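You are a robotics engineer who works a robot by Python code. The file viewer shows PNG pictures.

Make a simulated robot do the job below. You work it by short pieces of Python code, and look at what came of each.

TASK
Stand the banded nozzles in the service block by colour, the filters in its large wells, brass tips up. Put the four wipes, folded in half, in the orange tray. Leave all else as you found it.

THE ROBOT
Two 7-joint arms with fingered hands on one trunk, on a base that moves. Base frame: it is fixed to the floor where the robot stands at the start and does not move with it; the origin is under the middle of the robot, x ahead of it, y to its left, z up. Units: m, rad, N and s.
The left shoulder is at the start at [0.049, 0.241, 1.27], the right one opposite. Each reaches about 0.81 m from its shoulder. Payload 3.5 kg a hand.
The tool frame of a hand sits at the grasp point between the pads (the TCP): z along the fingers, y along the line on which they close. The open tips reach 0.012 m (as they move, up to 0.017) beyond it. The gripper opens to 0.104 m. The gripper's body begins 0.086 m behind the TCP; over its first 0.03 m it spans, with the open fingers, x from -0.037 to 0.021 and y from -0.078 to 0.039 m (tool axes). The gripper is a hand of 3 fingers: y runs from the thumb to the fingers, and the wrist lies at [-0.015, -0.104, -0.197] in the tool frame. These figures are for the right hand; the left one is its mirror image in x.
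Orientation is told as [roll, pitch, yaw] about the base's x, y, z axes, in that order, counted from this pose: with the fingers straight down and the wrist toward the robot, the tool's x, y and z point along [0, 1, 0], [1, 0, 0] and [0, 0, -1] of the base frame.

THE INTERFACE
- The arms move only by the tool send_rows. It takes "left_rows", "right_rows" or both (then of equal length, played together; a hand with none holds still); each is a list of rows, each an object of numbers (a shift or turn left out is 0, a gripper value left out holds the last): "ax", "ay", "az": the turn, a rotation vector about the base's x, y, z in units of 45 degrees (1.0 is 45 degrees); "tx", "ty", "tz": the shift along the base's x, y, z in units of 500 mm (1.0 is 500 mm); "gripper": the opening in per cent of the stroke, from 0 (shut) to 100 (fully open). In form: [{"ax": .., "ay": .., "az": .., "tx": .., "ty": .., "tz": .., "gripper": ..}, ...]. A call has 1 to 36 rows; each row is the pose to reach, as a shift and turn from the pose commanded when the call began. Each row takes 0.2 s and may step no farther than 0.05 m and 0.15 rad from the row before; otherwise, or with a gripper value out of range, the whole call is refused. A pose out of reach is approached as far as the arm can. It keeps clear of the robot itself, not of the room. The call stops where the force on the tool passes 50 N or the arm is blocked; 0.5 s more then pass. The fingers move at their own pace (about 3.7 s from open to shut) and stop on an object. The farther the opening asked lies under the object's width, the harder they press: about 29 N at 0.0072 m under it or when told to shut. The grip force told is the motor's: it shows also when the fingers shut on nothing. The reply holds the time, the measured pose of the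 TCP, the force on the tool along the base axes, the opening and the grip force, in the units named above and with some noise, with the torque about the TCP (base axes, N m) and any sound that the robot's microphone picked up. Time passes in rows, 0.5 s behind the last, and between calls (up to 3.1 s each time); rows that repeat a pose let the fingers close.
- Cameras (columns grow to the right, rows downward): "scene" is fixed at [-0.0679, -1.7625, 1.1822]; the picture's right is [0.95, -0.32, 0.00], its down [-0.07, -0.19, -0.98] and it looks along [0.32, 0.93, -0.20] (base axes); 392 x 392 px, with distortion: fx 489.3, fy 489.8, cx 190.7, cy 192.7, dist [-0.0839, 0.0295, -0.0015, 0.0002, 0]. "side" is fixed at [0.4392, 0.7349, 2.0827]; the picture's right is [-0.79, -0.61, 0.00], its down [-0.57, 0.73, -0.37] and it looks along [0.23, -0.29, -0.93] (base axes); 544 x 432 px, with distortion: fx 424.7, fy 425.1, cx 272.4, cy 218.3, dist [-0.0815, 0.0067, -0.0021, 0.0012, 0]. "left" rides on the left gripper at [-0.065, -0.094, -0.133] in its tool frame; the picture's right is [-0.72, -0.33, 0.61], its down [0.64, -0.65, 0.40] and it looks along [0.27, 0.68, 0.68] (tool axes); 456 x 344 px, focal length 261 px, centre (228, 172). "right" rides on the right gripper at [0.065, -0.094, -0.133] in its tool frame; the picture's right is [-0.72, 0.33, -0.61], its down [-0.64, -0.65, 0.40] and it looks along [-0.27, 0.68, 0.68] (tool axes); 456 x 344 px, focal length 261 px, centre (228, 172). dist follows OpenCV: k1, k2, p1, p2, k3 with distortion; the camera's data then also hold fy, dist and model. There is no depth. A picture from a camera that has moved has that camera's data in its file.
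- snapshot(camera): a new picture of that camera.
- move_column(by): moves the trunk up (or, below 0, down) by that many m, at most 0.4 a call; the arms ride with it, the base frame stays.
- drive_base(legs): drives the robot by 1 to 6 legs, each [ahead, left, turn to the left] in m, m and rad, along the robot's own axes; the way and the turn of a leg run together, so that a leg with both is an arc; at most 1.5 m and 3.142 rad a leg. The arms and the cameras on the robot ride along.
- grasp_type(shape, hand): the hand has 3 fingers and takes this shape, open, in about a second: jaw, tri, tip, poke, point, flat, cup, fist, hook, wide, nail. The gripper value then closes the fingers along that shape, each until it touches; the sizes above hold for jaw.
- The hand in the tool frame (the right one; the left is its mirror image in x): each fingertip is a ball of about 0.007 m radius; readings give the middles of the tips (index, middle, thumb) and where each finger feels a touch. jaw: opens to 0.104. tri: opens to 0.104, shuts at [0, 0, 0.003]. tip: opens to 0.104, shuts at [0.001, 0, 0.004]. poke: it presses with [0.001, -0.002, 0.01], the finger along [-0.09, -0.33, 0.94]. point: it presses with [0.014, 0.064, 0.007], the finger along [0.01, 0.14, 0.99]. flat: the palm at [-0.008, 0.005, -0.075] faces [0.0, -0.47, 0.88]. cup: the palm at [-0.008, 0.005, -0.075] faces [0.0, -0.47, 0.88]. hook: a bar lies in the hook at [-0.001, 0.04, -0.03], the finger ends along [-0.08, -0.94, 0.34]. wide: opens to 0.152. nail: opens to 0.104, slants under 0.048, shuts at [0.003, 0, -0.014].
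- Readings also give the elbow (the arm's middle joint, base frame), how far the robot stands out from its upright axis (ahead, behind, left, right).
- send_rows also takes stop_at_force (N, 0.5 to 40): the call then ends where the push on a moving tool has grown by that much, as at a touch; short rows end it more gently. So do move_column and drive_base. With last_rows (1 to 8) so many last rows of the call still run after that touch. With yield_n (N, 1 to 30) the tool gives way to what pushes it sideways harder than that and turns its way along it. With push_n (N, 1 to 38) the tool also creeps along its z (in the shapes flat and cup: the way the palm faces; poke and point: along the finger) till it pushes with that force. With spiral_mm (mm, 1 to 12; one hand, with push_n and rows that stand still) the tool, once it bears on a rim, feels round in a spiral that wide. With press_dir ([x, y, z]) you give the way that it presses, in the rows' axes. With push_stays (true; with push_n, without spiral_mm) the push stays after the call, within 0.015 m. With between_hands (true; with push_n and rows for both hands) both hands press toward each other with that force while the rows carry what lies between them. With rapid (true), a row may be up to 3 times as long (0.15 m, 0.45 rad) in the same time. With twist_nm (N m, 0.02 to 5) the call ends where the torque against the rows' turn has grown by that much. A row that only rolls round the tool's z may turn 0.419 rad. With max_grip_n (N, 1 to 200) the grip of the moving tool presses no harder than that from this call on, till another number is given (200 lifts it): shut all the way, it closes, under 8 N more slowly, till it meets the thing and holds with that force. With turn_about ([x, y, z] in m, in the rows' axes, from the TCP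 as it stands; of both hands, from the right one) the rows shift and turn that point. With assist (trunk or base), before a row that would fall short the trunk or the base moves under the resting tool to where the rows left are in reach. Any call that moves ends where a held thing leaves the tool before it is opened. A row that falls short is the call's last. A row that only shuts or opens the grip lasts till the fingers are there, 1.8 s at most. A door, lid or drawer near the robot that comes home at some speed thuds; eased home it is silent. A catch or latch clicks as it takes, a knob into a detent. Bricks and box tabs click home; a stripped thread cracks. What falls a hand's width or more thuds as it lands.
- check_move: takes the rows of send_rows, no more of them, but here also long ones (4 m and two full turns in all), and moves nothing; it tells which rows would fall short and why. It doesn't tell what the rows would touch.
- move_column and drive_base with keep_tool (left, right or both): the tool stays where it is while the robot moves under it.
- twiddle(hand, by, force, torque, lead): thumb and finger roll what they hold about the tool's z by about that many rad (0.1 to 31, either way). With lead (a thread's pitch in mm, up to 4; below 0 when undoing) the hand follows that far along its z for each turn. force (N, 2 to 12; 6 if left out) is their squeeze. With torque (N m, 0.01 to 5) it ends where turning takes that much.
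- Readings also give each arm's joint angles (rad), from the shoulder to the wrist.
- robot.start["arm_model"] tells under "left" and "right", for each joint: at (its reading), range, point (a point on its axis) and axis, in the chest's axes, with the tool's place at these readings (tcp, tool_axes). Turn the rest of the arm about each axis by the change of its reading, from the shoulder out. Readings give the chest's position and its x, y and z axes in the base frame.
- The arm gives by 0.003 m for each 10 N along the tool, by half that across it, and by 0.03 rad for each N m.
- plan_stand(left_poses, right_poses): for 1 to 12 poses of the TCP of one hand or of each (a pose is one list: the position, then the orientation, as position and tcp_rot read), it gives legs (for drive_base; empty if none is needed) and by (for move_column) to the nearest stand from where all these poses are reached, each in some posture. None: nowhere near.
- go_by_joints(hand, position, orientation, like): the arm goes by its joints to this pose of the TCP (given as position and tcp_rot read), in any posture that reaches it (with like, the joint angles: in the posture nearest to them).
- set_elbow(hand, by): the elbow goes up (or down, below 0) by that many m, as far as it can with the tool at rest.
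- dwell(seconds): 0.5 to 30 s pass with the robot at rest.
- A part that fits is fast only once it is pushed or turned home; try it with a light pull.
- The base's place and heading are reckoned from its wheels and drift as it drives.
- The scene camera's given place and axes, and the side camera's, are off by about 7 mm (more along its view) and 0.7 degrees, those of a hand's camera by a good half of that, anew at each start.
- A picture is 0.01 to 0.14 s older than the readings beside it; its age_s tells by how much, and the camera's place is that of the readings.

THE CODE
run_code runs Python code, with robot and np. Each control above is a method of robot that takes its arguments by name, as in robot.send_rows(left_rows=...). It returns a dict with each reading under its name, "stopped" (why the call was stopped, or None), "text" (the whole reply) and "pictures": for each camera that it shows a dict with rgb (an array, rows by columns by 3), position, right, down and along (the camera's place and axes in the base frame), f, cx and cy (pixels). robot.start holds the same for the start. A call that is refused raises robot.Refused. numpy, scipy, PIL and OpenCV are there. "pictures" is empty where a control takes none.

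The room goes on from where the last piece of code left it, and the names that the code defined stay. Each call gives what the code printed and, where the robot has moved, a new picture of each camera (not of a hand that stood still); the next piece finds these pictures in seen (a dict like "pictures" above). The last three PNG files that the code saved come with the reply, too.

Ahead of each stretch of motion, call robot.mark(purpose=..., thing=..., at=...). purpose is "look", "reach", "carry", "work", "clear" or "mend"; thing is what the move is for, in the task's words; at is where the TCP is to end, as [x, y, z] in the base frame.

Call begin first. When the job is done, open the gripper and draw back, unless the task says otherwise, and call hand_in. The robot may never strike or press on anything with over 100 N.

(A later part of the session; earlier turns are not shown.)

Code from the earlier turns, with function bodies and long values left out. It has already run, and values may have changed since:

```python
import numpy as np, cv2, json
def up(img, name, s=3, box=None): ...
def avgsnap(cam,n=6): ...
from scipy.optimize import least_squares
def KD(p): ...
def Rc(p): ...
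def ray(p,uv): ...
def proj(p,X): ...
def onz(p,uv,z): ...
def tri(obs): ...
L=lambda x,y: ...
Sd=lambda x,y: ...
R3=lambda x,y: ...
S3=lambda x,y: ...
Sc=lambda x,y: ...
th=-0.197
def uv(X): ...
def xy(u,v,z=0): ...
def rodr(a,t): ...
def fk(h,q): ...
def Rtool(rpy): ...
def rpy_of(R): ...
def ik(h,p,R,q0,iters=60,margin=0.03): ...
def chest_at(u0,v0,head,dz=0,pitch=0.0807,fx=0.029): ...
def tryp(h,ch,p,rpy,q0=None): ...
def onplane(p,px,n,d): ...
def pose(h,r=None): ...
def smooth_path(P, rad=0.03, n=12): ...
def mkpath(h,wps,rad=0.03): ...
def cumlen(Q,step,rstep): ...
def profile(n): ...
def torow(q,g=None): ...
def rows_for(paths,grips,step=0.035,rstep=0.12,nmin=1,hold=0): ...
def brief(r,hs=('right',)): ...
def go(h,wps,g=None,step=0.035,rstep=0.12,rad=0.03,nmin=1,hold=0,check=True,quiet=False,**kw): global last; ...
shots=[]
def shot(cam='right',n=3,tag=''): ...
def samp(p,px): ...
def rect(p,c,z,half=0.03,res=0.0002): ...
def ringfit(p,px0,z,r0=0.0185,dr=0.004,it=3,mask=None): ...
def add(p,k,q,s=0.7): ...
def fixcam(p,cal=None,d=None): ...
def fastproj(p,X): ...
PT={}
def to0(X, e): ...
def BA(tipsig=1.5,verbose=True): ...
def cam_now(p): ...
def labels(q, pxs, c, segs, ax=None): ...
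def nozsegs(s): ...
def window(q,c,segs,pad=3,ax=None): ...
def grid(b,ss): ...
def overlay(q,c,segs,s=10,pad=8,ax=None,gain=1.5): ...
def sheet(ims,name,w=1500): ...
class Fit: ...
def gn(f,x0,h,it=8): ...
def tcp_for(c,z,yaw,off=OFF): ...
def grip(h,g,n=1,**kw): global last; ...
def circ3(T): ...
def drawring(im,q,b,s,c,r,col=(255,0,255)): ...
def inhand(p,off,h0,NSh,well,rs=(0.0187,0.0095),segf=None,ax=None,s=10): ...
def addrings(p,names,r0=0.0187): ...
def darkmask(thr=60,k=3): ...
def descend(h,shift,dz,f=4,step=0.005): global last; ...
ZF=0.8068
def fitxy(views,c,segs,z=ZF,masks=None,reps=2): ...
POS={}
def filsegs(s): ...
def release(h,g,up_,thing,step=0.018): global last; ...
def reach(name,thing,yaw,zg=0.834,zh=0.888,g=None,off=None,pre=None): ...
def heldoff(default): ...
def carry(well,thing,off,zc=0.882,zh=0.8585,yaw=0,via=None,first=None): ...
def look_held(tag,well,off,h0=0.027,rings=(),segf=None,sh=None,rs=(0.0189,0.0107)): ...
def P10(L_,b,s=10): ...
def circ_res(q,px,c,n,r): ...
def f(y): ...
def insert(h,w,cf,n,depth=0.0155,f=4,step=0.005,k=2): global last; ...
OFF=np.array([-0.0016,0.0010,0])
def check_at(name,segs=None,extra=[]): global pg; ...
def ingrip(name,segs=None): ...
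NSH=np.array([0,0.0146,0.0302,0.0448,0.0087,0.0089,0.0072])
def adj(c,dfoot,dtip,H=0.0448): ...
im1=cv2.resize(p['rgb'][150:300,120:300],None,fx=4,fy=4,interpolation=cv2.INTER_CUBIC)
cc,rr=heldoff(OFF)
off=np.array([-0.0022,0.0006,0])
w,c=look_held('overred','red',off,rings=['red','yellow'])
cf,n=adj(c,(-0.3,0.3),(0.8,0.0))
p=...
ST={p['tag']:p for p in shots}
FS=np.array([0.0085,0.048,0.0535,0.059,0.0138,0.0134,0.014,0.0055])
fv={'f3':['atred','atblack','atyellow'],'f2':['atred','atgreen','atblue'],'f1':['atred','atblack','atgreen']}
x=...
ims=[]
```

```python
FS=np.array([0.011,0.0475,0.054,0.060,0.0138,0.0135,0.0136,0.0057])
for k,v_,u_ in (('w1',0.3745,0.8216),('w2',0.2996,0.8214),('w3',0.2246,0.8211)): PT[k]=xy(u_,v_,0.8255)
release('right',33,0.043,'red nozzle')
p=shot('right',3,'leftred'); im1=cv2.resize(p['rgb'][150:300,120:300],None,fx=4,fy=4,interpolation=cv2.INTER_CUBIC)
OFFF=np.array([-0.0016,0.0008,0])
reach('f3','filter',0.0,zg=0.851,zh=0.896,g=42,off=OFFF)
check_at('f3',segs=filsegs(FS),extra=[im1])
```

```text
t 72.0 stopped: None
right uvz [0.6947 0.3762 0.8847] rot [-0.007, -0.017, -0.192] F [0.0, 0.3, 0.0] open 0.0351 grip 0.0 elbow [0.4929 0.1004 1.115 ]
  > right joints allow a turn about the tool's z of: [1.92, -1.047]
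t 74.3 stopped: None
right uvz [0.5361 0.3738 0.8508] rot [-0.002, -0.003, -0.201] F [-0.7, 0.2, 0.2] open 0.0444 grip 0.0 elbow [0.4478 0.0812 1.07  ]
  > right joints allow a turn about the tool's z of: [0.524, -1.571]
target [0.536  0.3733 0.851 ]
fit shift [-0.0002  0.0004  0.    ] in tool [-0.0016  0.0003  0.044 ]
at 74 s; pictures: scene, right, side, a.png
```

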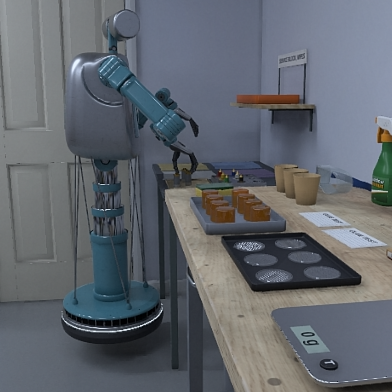

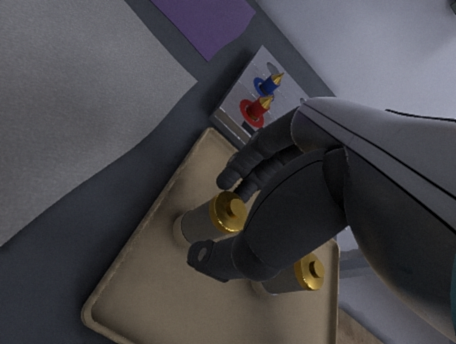

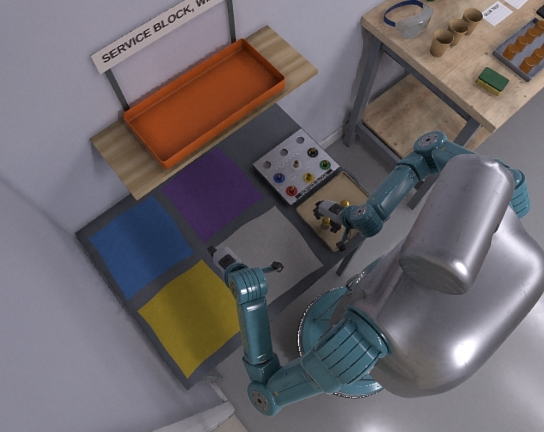

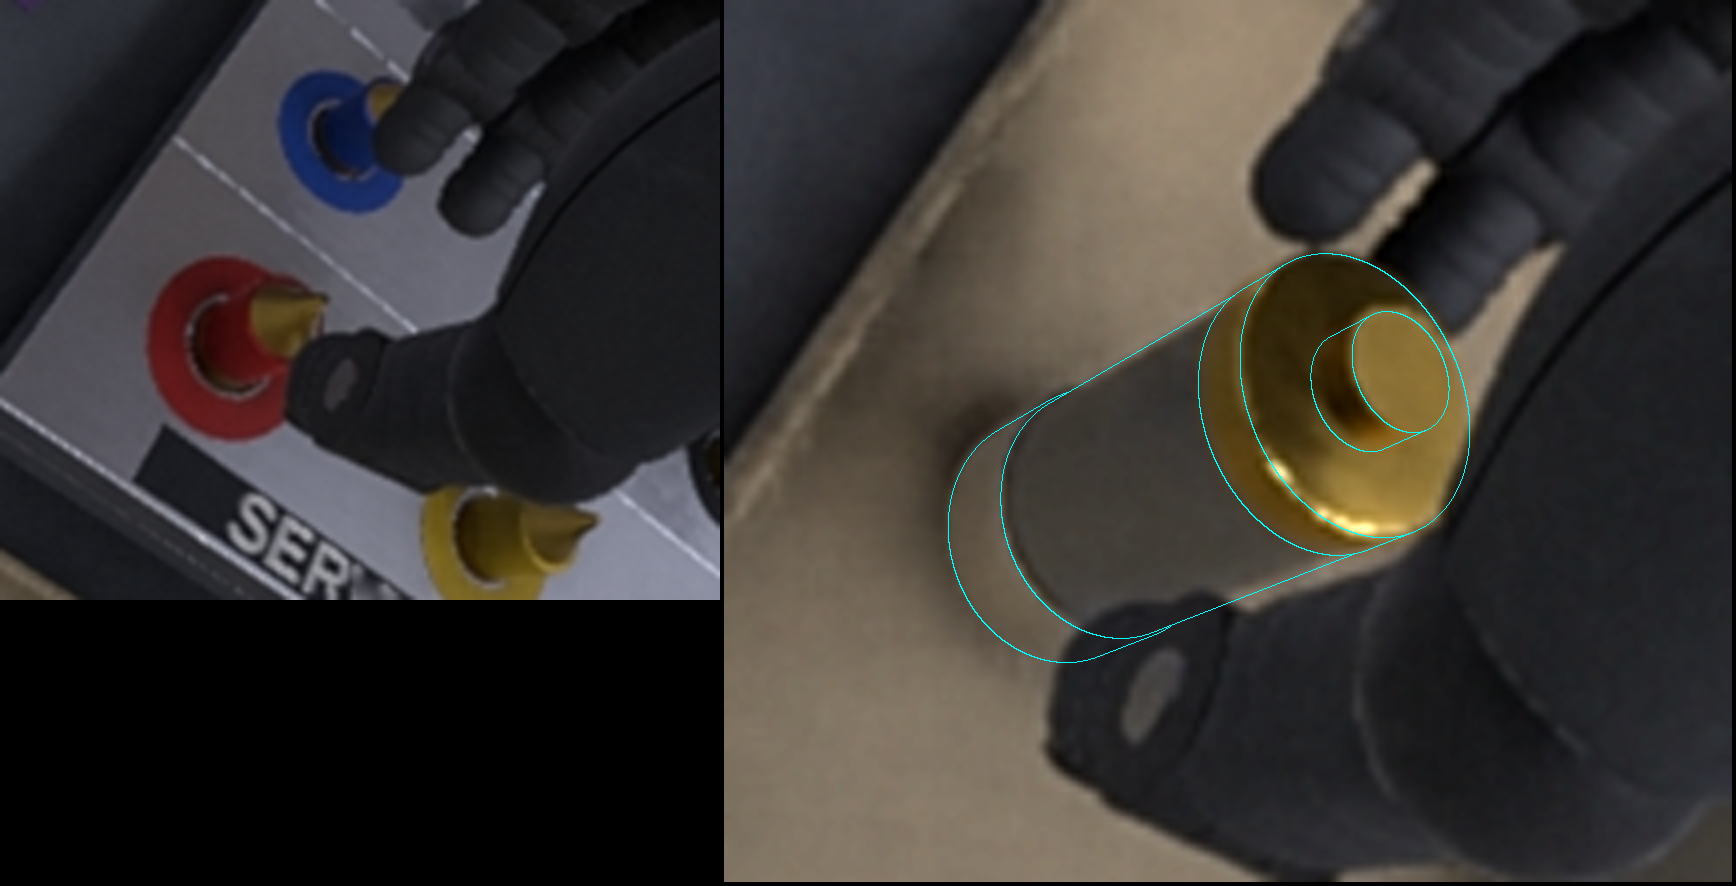

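```python
grip('right',20.5,max_grip_n=12); cc,rr=heldoff(OFF)
ingrip('f3',filsegs(FS))
```

```text
t 75.8 stopped: None
right uvz [0.5362 0.3736 0.8505] rot [-0.002, -0.003, -0.201] F [-0.1, 0.1, 0.3] open 0.0244 grip 12.4 elbow [0.448  0.0802 1.07  ]
  > left_mean force: [-0.09, 0.28, 0.38]
  > right_mean force: [-0.32, 0.14, 0.34]
  > right_touch: [[0.0039, 0.0127, 0.0026], [-0.0083, 0.013, 0.0028], [0.0001, -0.012, 0.0014]]
  > right joints allow a turn about the tool's z of: [0.524, -1.571]
[[0.0059, 0.0171, 0.0028], [-0.0116, 0.0165, 0.0037], [-0.0001, -0.0168, 0.0017]]
touch circle [-0.0025  0.001 ] 0.013295613648735369
at 76 s; pictures: scene, right, side, a.png
```

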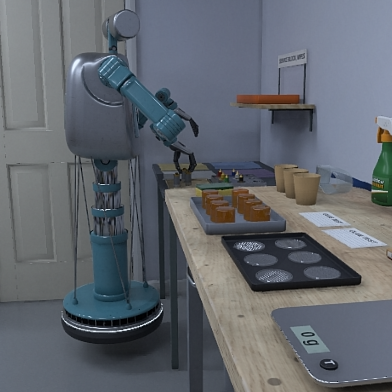

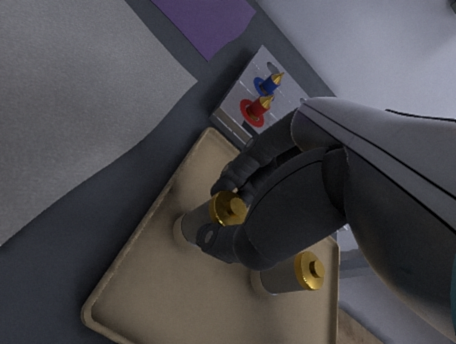

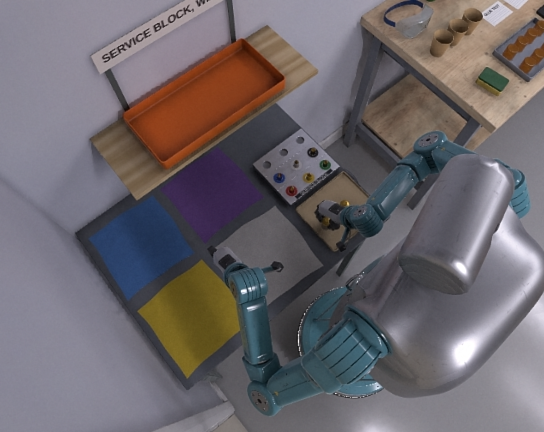

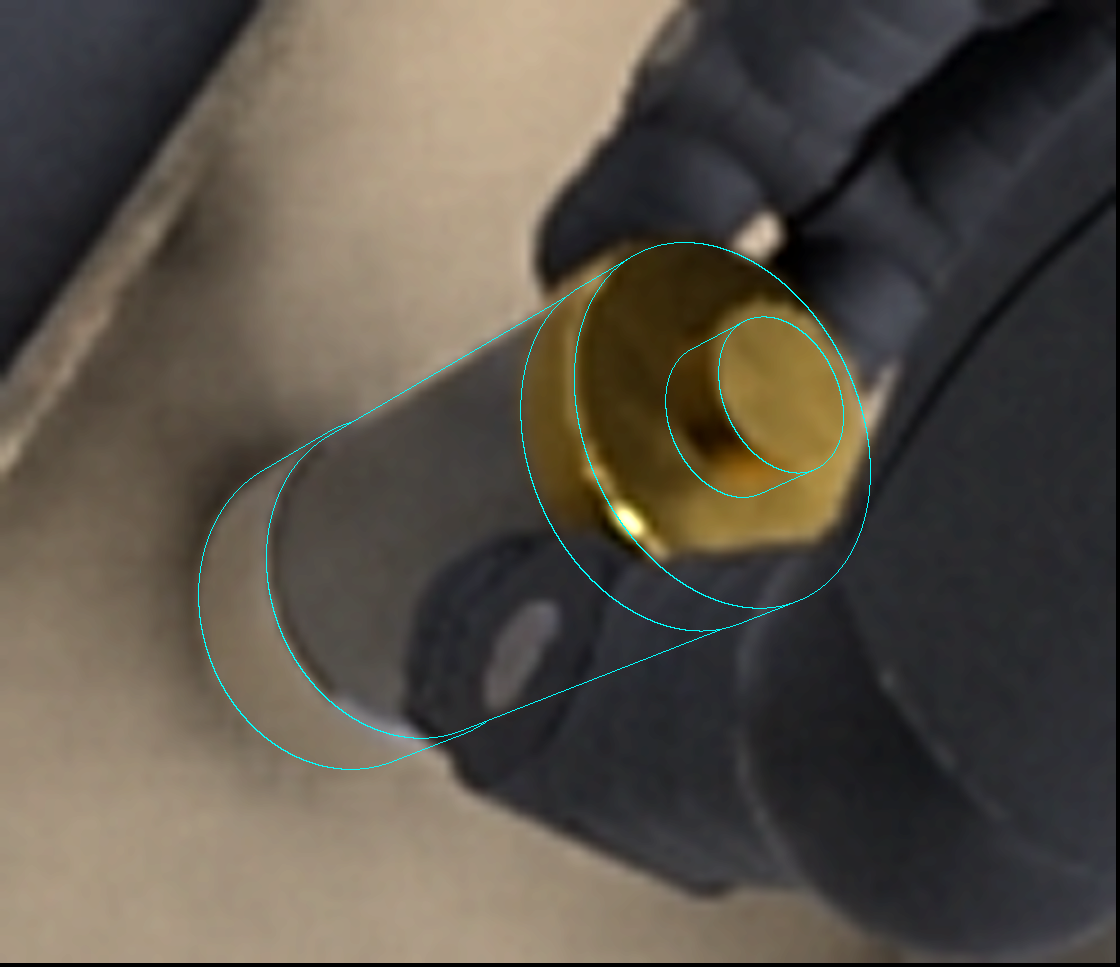

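```python
off=np.array([-0.0018,0.0006,0]); p0=pose('right')[0]
carry('w1','filter',off,zc=0.918,zh=0.8755,first=np.r_[p0[:2],0.885],via=[(xy(0.63,0.373,0.918),None)]); heldoff(OFF)
w,c=look_held('overw1','w1',off,h0=0.0438,rings=['blue','white'],segf=filsegs,sh=FS,rs=(0.0155,))
```

```text
t 79.5 stopped: None
right uvz [0.8212 0.3764 0.8752] rot [-0.002, 0.002, -0.201] F [0.4, 0.4, -0.6] open 0.0226 grip 4.2 elbow [0.5187 0.1749 1.136 ]
  > right_touch: [[0.0036, 0.0117, 0.0023], [-0.0082, 0.0117, 0.0012], [0.0007, -0.0138, 0.0021]]
  > right joints allow a turn about the tool's z of: [0.698, -0.698]
target [0.821  0.3763 0.8755]
touch circle [-0.0023 -0.0005] 0.013591306610429349
blue [ 0.0005 -0.0009  0.    ] 0.0191 6e-05 51
white [-0.001  -0.0012  0.    ] 0.0205 6e-05 9
well - foot [ 0.0004 -0.0009 -0.0059]
at 79 s; pictures: scene, right, side, a.png
```

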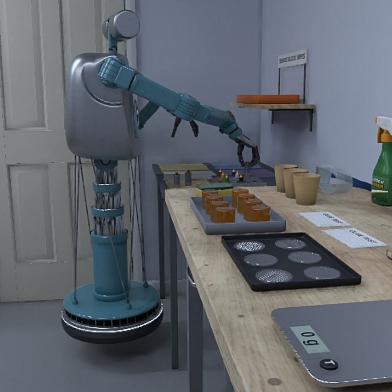

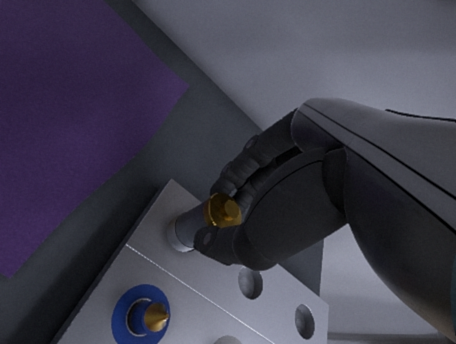

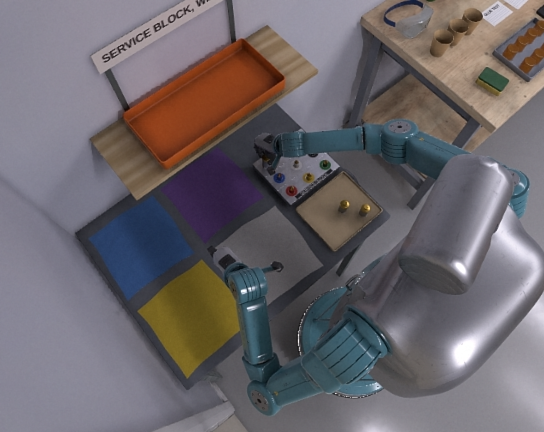

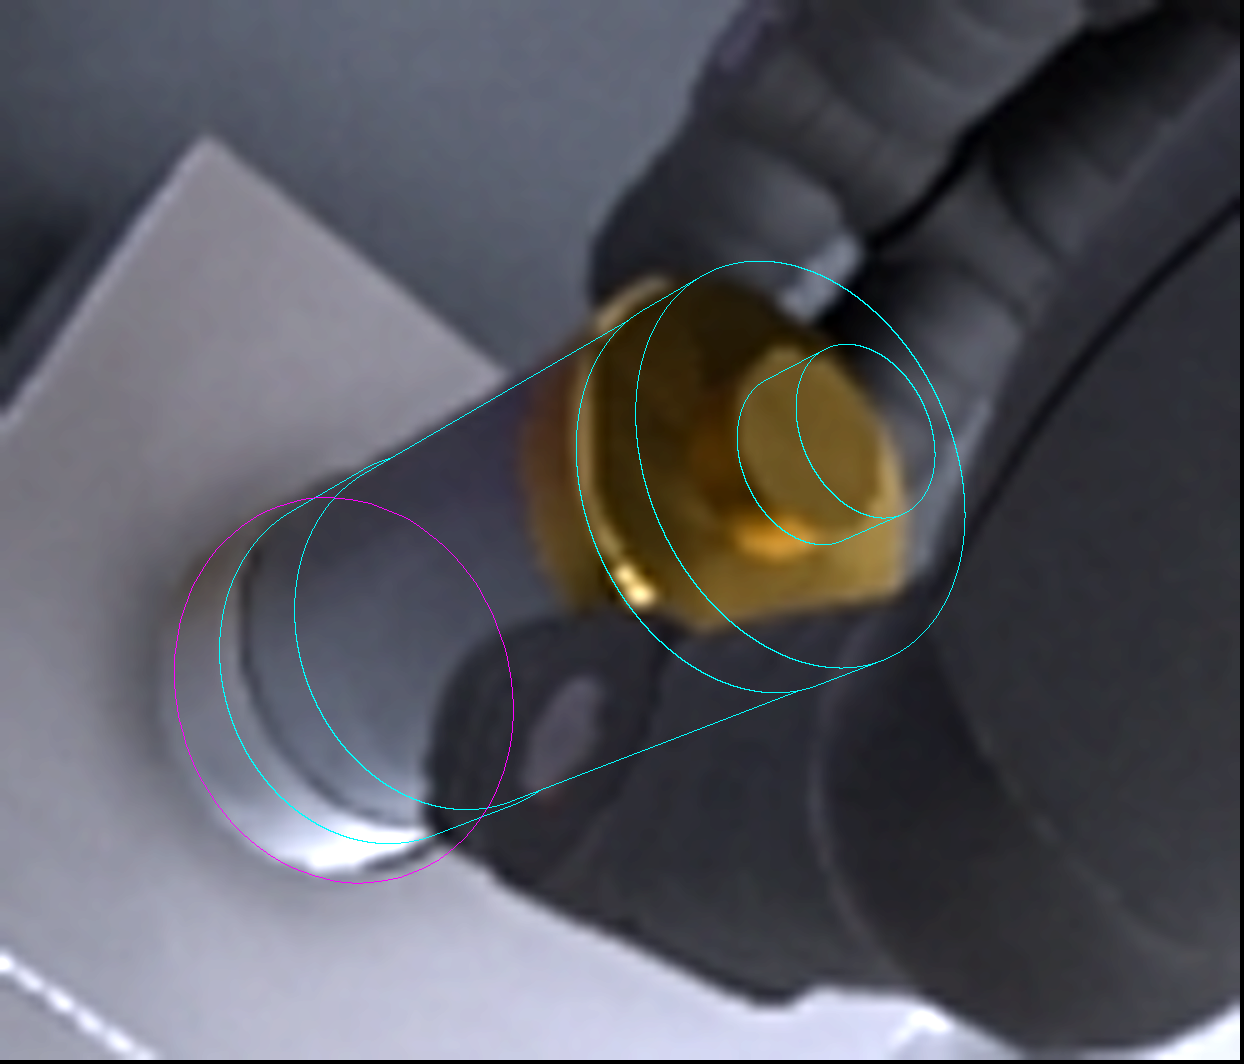

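```python
p=shots[-1];q=cam_now(p);b=np.array(window(q,c,filsegs(FS),20))
mesh=P10([(258,545),(242,600),(243,670),(275,745),(330,800),(400,825)],b)
capb=P10([(545,365),(522,420),(525,500),(560,590)],b)
boss=P10([(785,345),(745,385),(738,440),(760,495),(830,532),(880,480)],b)
def fitheld(mesh,capb,boss,cc):
    def f(y):
        c_=p['tcp']+p['Rt']@y[:3];n=p['Rt']@np.array([y[3],y[4],-1]);n/=np.linalg.norm(n)
        mid=y[:2]+y[3:5]*(y[2]-0.002)
        return np.r_[circ_res(q,mesh,c_+n*FS[0],n,0.0132)/.0003,circ_res(q,capb,c_+n*FS[1],n,0.0136)/.0005,circ_res(q,boss,c_+n*FS[3],n,0.0059)/.0003,(mid-cc)/.0006]
    s=least_squares(f,[-0.002,0,0.047,0,0]);print(s.x,s.fun)
    y=s.x;cf=p['tcp']+p['Rt']@y[:3];n=p['Rt']@np.array([y[3],y[4],-1]);print('well-foot',uv(w-cf),'axis',uv(n));return cf,n
cf,n=fitheld(mesh,capb,boss,np.array([-0.002,-0.0003]))
im=rect(q,w,w[2],0.022,0.00005);im=(255*(im/255.)**0.6).astype(np.uint8)
for r_ in (0.0155,0.0138): cv2.circle(im,(440,440),int(r_/0.00005),(255,0,255),1)
ims=[im]
for k in('w2','w3'):
    im=np.clip(rect(q,PT[k]+(w-PT['w1']),PT[k][2],0.02,0.0001)*1.6,0,255).astype(np.uint8); cv2.circle(im,(200,200),155,(255,0,255),1);ims.append(im)
sheet(ims,'a.png',1800)
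```

```text
[ 0.0003 -0.0016  0.0483 -0.018   0.0348] [ 0.6148 -0.0992  0.1236 -0.095  -0.032   0.3447  0.2084  0.5008  0.0113 -0.3842  2.1887 -0.4154  0.383   1.165   0.3065  0.9803  2.4171  0.4525]
well-foot [ 0.0026 -0.003  -0.0014] axis [ 0.0368 -0.0161  1.    ]
at 79 s; pictures: a.png
```

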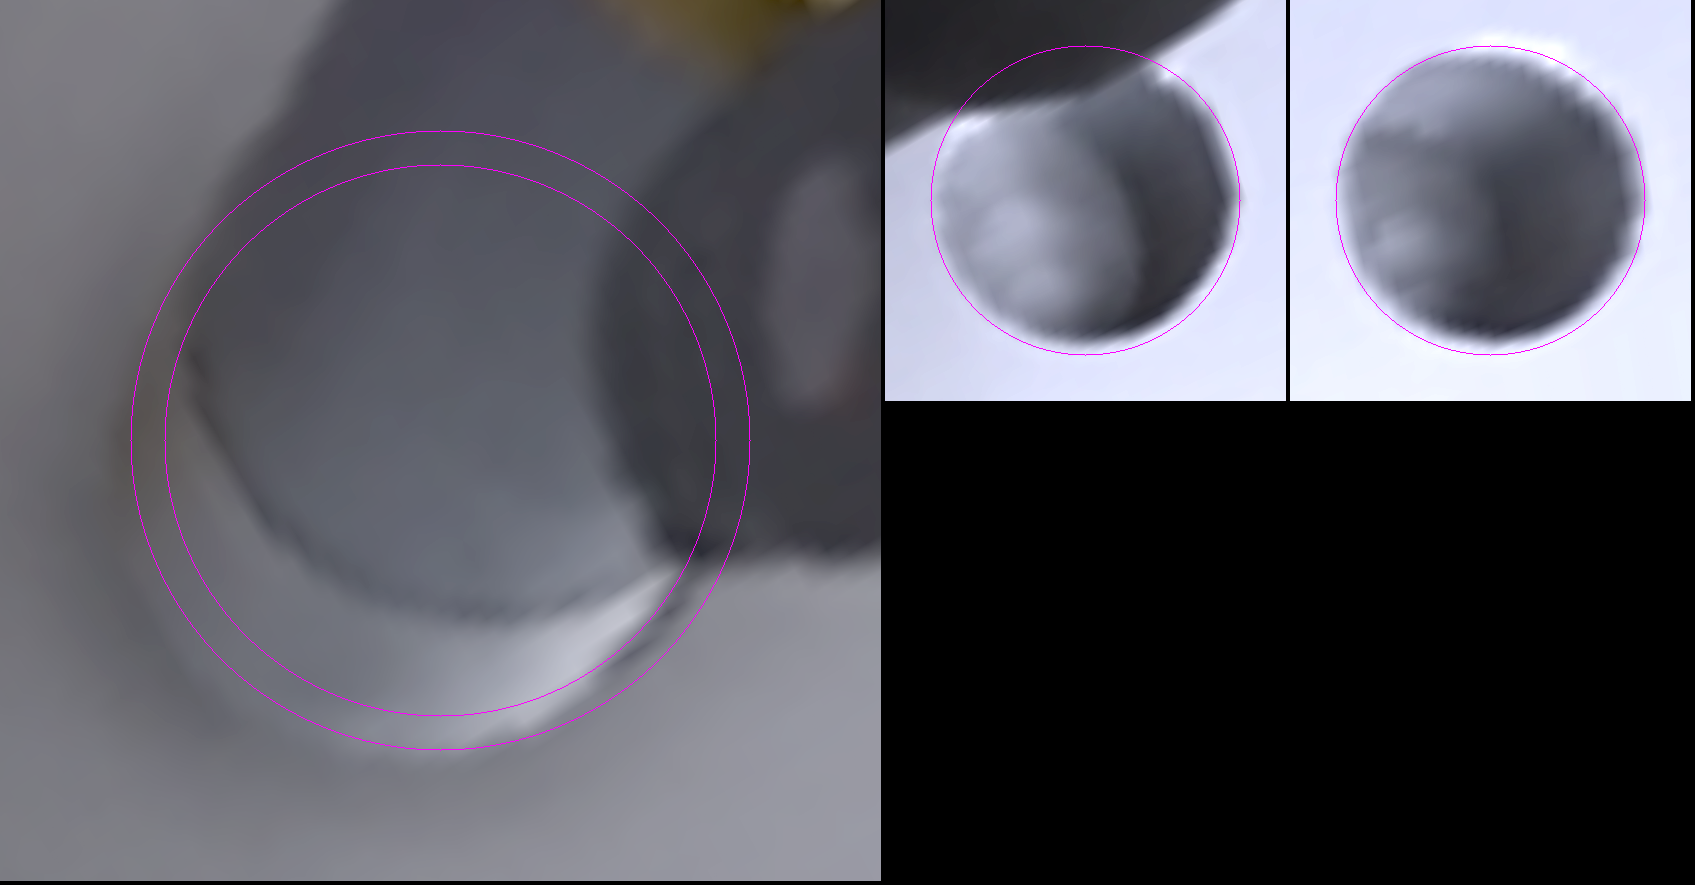

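```python
insert('right',w+xy(0,0.0003),cf,n,depth=0.0135,f=4,k=2,step=0.004)
p=shot('right',3,'inw1'); up((255*(p['rgb']/255.)**0.6).astype(np.uint8),'right.png',8,(150,160,300,290))
```

```text
t 81.2 stopped: None
right uvz [0.8221 0.375  0.8618] rot [-0.014, -0.03, -0.199] F [0.2, 0.1, 0.9] open 0.0191 grip 0.5 elbow [0.5153 0.1773 1.129 ]
  > right_touch: [[0.0038, 0.0124, 0.0044], [-0.0078, 0.0115, 0.0043], [0.0002, -0.0131, 0.0035]]
  > right joints allow a turn about the tool's z of: [0.698, -0.698]
foot now [0.8219 0.3746 0.8135] rel. well [-0.0002  0.0007 -0.012 ]
at 81 s; pictures: scene, right, side, right.png
```

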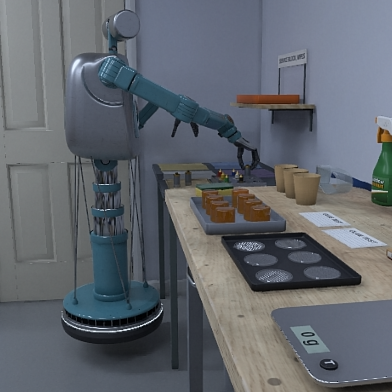

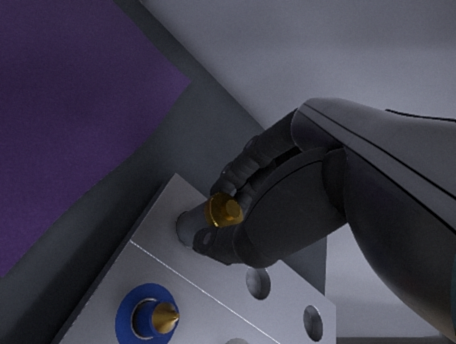

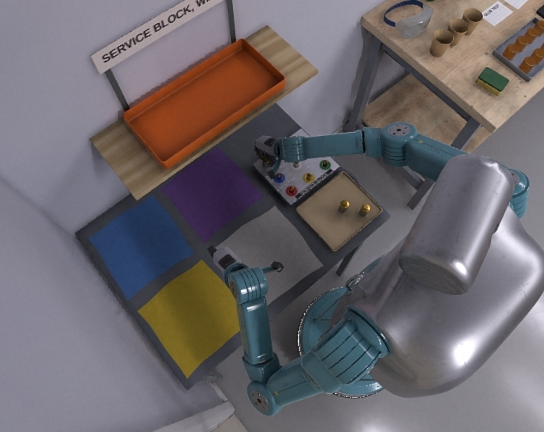

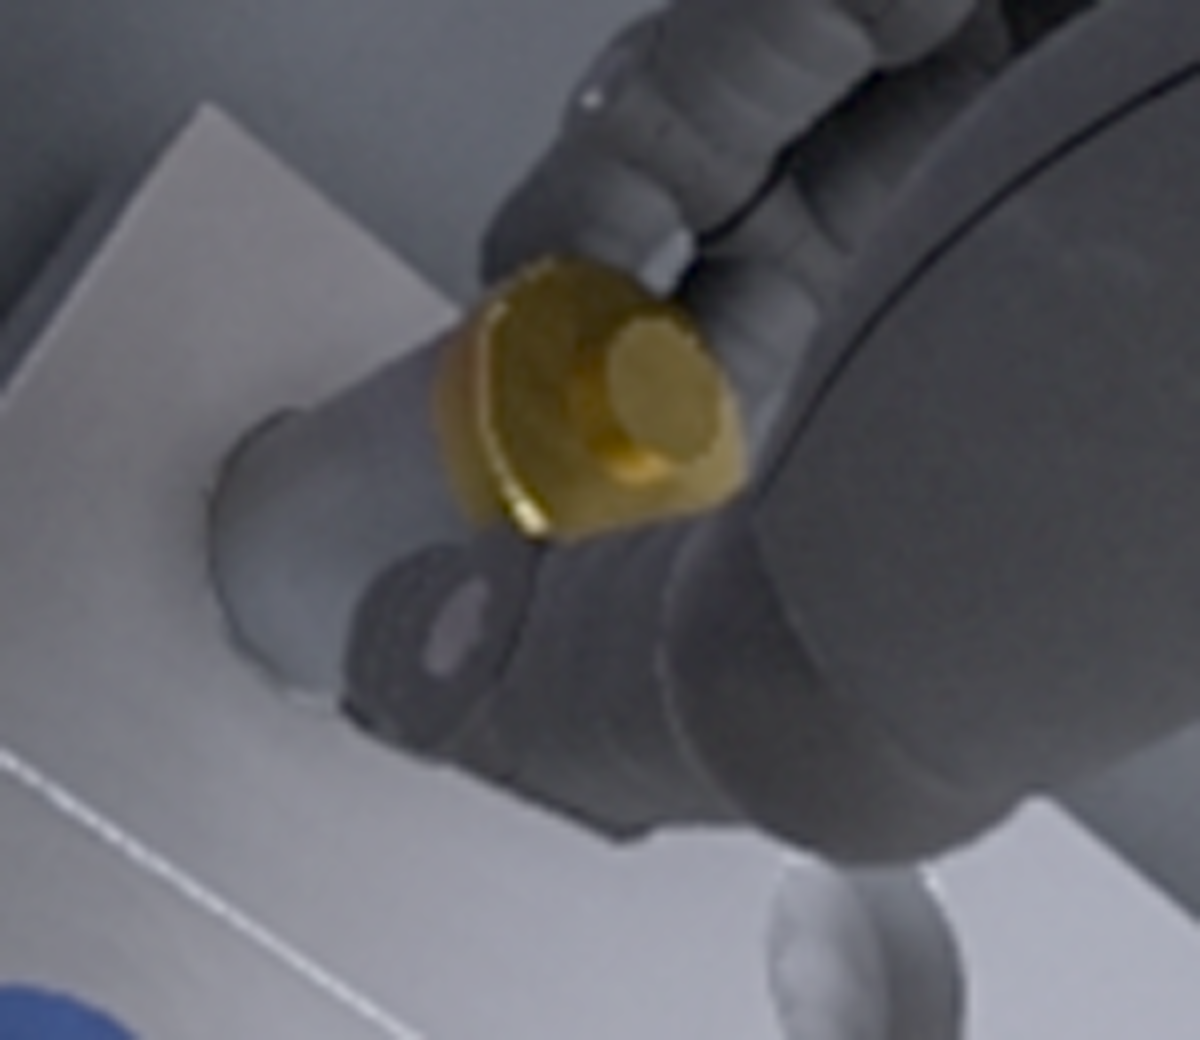

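```python
release('right',42,0.036,'filter')
p=shot('right',3,'leftw1'); im1=cv2.resize(p['rgb'][150:300,120:300],None,fx=4,fy=4,interpolation=cv2.INTER_CUBIC)
reach('f2','filter',-0.05,zg=0.847,zh=0.896,off=OFFF)
check_at('f2',segs=filsegs(FS),extra=[im1])
```

```text
t 83.7 stopped: None
right uvz [0.8216 0.3745 0.8969] rot [-0.016, -0.03, -0.199] F [-0.1, 0.1, -0.8] open 0.0418 grip 0.1 elbow [0.5209 0.1641 1.141 ]
  > right joints allow a turn about the tool's z of: [0.698, -1.047]
t 86.9 stopped: None
right uvz [0.5401 0.2911 0.8469] rot [0.002, -0.005, -0.241] F [0.0, -0.1, 0.5] open 0.042 grip 0.0 elbow [0.4099 0.0053 1.091 ]
  > right joints allow a turn about the tool's z of: [0.698, -1.396]
target [0.5406 0.2912 0.847 ]
fit shift [ 0.0004 -0.0002  0.    ] in tool [-0.0018  0.0016  0.0401]
at 87 s; pictures: scene, right, side, a.png
```

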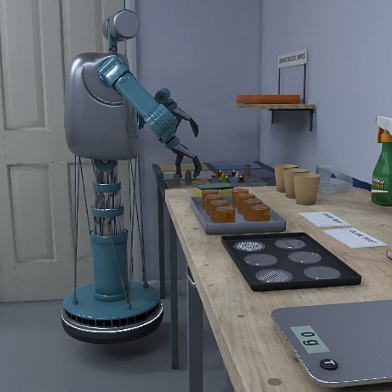

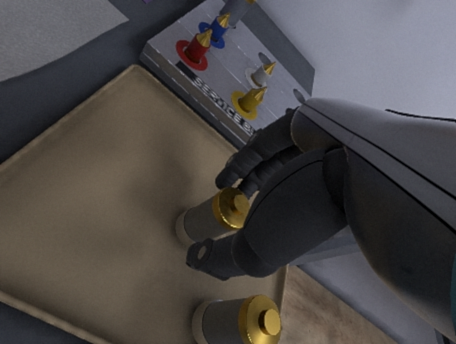

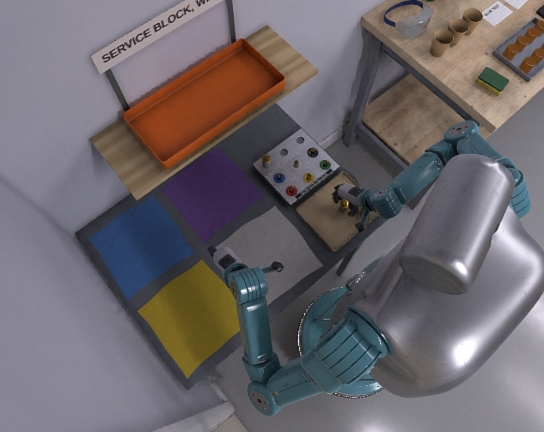

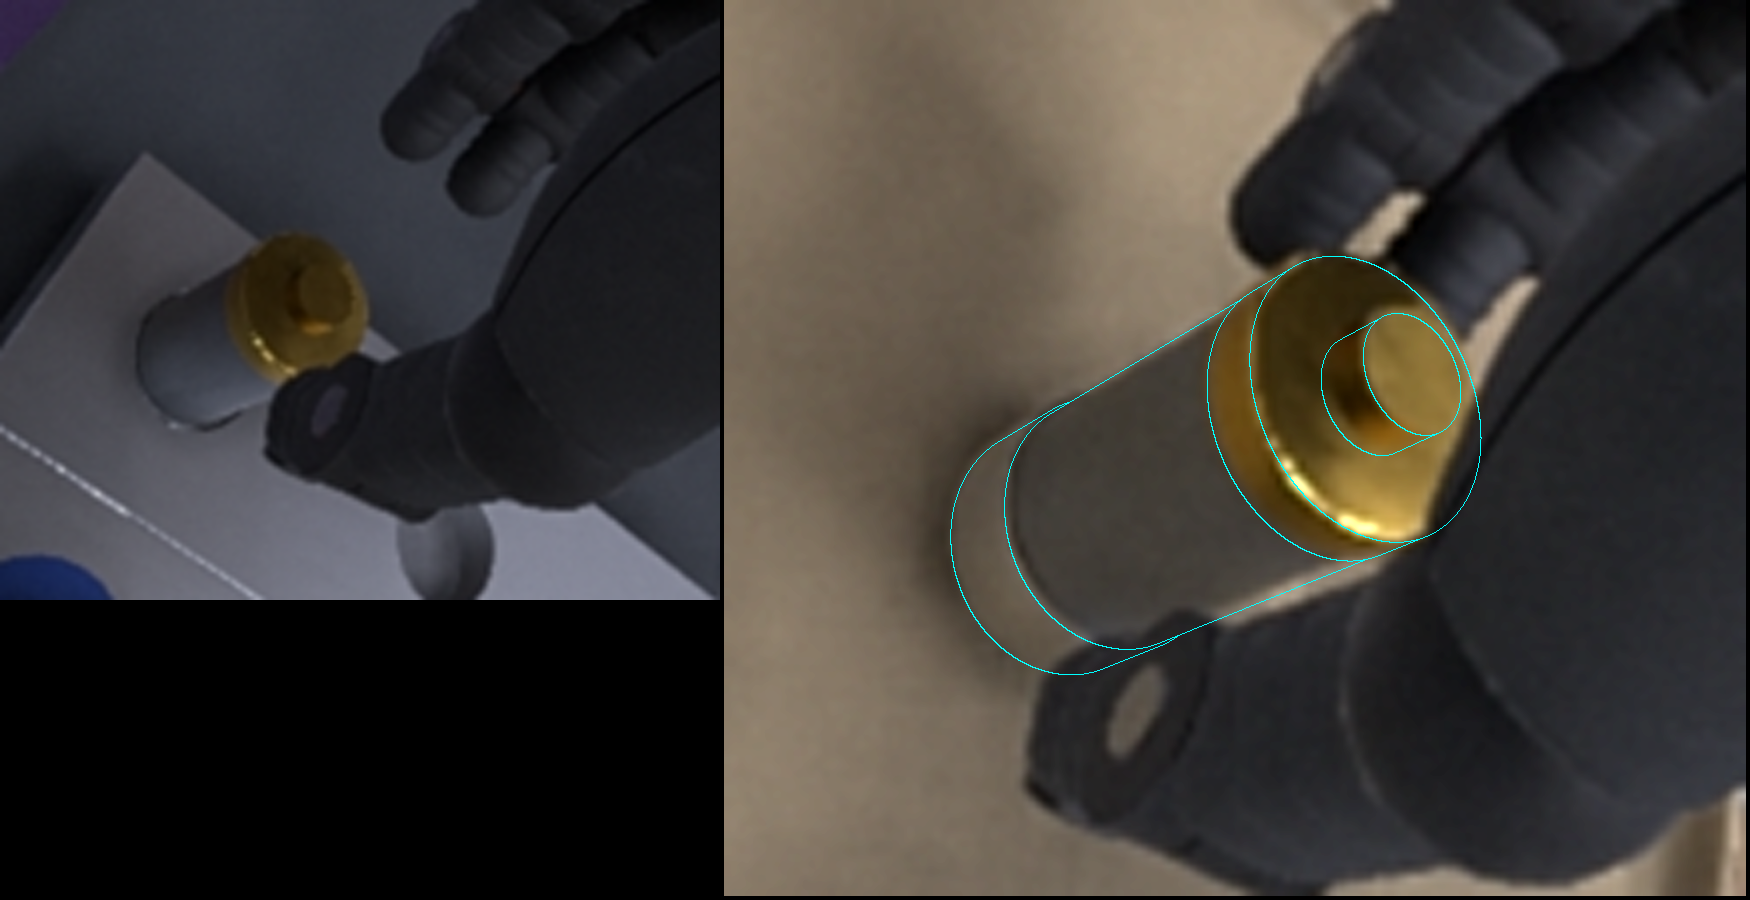

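```python
grip('right',15,max_grip_n=14); cc,rr=heldoff(OFF)
assert cc is not None and np.linalg.norm(cc-[-0.0018,0.001])<0.003
off=np.array([-0.0018,0.0006,0]); p0=pose('right')[0]
carry('w2','filter',off,zc=0.918,zh=0.874,first=np.r_[p0[:2],0.878],via=[(xy(0.63,0.295,0.918),None)]); heldoff(OFF)
w,c=look_held('overw2','w2',off,h0=0.0400,rings=['blue','white','black'],segf=filsegs,sh=FS,rs=(0.0155,))
```

```text
t 88.0 stopped: None
right uvz [0.5401 0.2913 0.8471] rot [0.002, -0.005, -0.241] F [0.3, 0.4, 1.0] open 0.0241 grip 9.2 elbow [0.4099 0.0053 1.091 ]
  > left_mean force: [-0.1, 0.07, 0.45]
  > right_mean force: [0.24, 0.04, 0.5]
  > right_touch: [[0.004, 0.0125, 0.0041], [-0.0081, 0.0124, 0.0038], [-0.001, -0.0115, 0.0025]]
  > right joints allow a turn about the tool's z of: [0.698, -1.396]
[[0.006, 0.0171, 0.0041], [-0.0113, 0.0191, 0.0036], [0.0003, -0.0171, 0.0023]]
touch circle [-0.002   0.0012] 0.01275621163049867
t 91.7 stopped: None
right uvz [0.8218 0.3013 0.8735] rot [-0.004, 0.002, -0.206] F [-0.4, -0.3, -0.8] open 0.0215 grip 13.7 elbow [0.5098 0.113  1.138 ]
  > right_touch: [[0.0045, 0.0136, 0.0033], [-0.0083, 0.0132, 0.003], [-0.0013, -0.0107, 0.0021]]
  > right joints allow a turn about the tool's z of: [1.047, -1.047]
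target [0.8208 0.3014 0.874 ]
touch circle [-0.0016  0.0022] 0.012904288801020082
blue [ 0.0003 -0.0009  0.    ] 0.019 4e-05 50
white [-0.0005  0.0009  0.    ] 0.0172 0.00018 31
black [-0.0092 -0.0051  0.    ] 0.0291 3e-05 5
well - foot [-0.0007 -0.0006 -0.008 ]
at 92 s; pictures: scene, right, side, a.png
```

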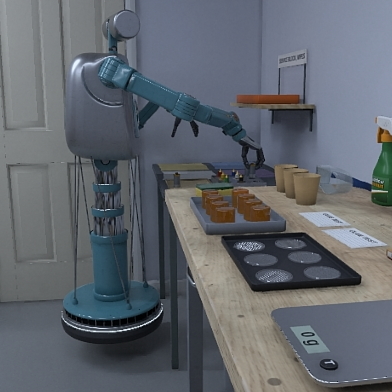

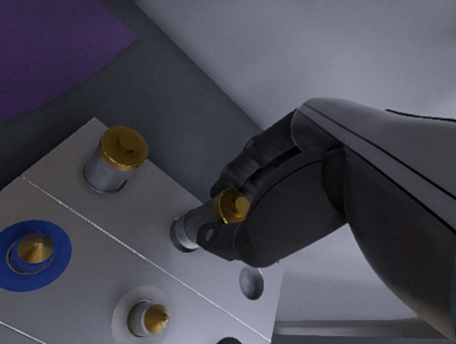

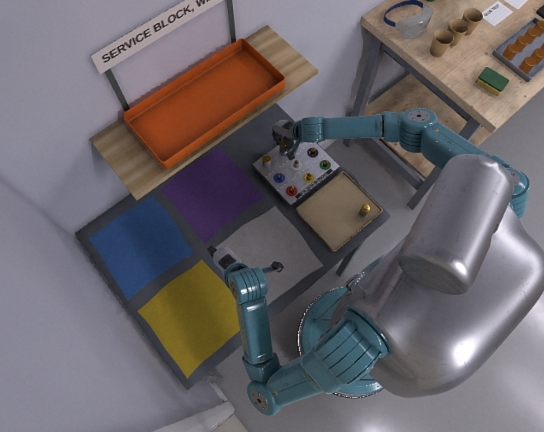

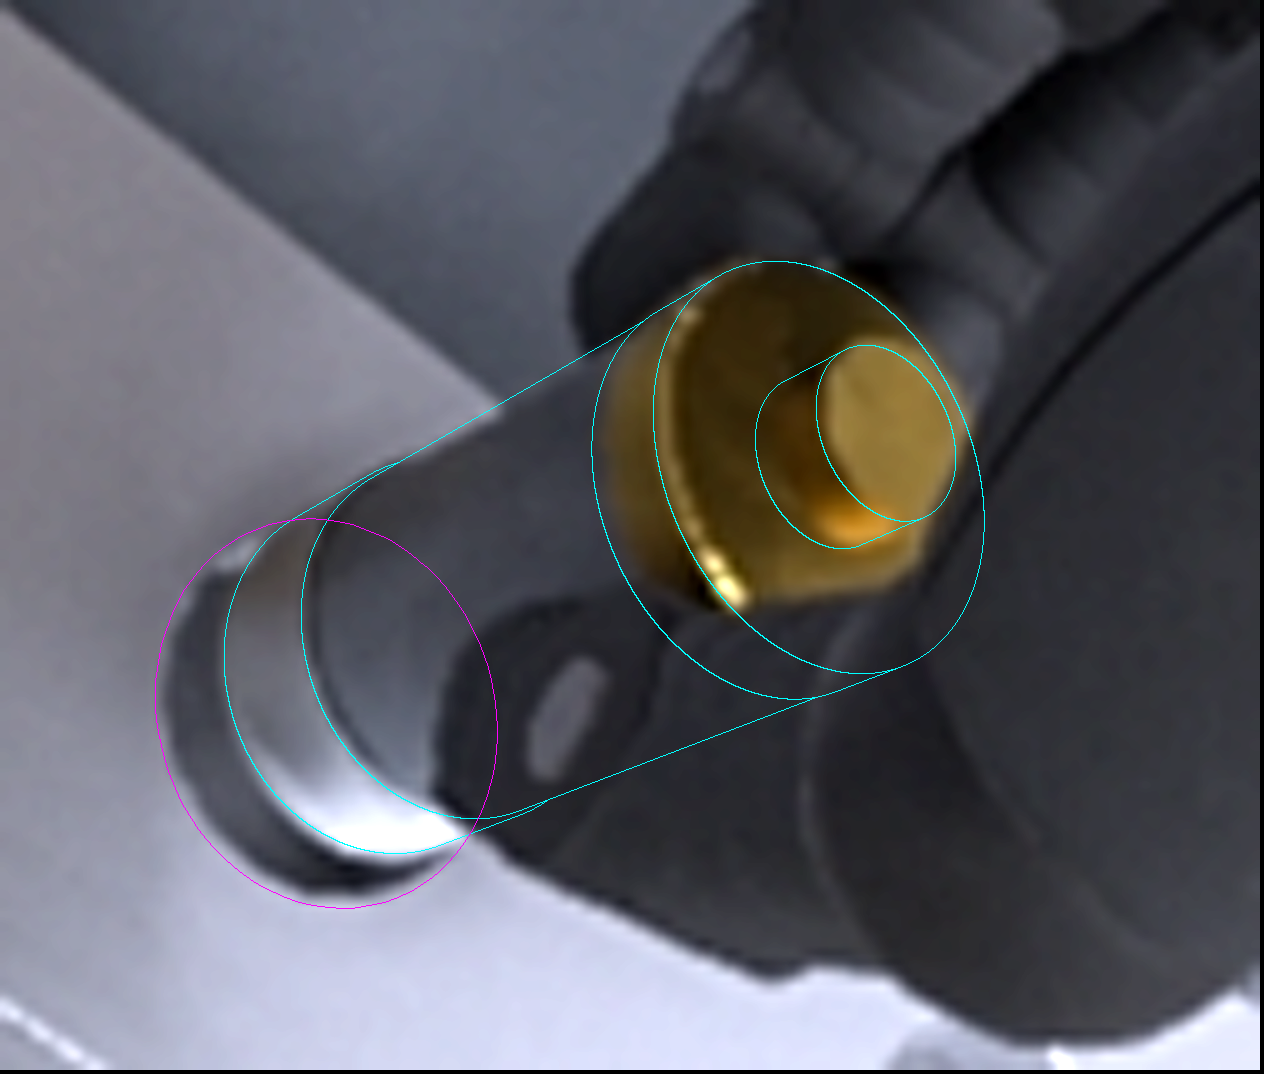

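```python
cf,n=adj(c,(0.3,0.2),(1.0,-0.7),H=0.06)
insert('right',w,cf,n,depth=0.0135,f=5,k=1)
```

```text
foot in tool [-0.0021  0.0006  0.04  ] axis [ 0.0159 -0.0034  0.9999] well-foot [-0.0007 -0.0003 -0.008 ]
t 93.6 stopped: stopped in row 5 (right hand): the force on the tool changed by as much as was asked; the commanded pose now lies on the row's line, as far along as the tool got
right uvz [0.8208 0.301  0.8555] rot [-0.005, -0.014, -0.201] F [-0.6, 0.2, 0.9] open 0.0217 grip 13.5 elbow [0.506  0.1163 1.129 ]
  > right_touch: [[0.0038, 0.0127, 0.0034], [-0.0073, 0.0131, 0.002], [-0.0009, -0.0117, 0.0022]]
  > right joints allow a turn about the tool's z of: [0.873, -0.524]
  > stopped in row 5 (right hand): the force on the tool changed by as much as was asked; the commanded pose now lies on the row's line, as far along as the tool got
foot now [0.8219 0.2987 0.8155] rel. well [ 0.0003 -0.     -0.01  ]
at 94 s; pictures: scene, right, side
```

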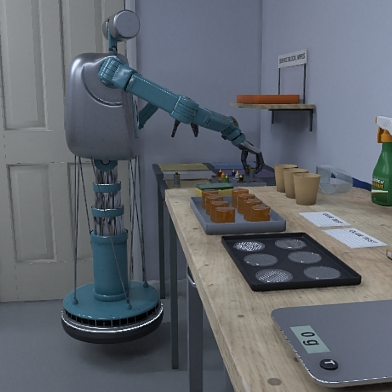

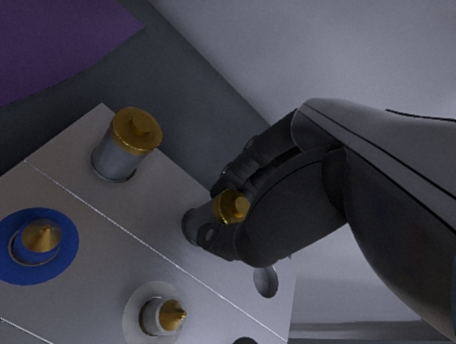

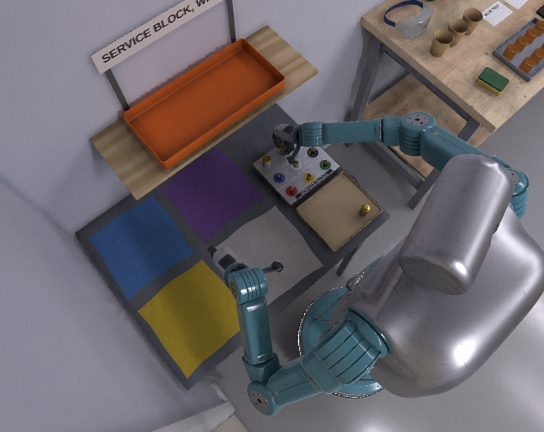

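```python
release('right',42,0.04,'filter')
p=shot('right',3,'leftw2'); im1=cv2.resize(p['rgb'][150:300,120:300],None,fx=4,fy=4,interpolation=cv2.INTER_CUBIC)
ST={p['tag']:p for p in shots}
for yaw in (0.4,0.6,0.8,0.95):
    t=tcp_for(POS['f1'],0.847,th+yaw,OFFF)
    rows=rows_for({'right':mkpath('right',[(np.r_[t[:2],0.893],[0,0,th+yaw]),(t,None)],0.018)},{},0.028)
    tx=robot.check_move(**rows)['text']; print(yaw,tx[:200])
    if 'every row' in tx: break
reach('f1','filter',yaw,zg=0.847,zh=0.893,off=OFFF)
check_at('f1',segs=filsegs(FS),extra=[im1])
```

```text
t 96.1 stopped: None
right uvz [0.8199 0.3015 0.8949] rot [-0.005, -0.014, -0.201] F [-0.3, -0.1, -0.4] open 0.0432 grip 0.1 elbow [0.5097 0.1028 1.143 ]
  > right joints allow a turn about the tool's z of: [1.047, -1.222]
0.4 every row is in reach
right fingertips at the last pose, as now bent (base frame): [[0.555, 0.161, 0.843], [0.558, 0.144, 0.843], [0.499, 0.143, 0.844]]
t 99.7 stopped: None
right uvz [0.4877 0.2495 0.8471] rot [-0.002, -0.002, 0.206] F [-0.1, 0.0, 0.2] open 0.0432 grip 0.0 elbow [ 0.3504 -0.0647  1.137 ]
  > right joints allow a turn about the tool's z of: [1.047, -1.047]
target [0.4879 0.2498 0.847 ]
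fit shift [ 0.0007 -0.0001  0.    ] in tool [-0.0017  0.0016  0.0403]
at 100 s; pictures: scene, right, side, a.png
```

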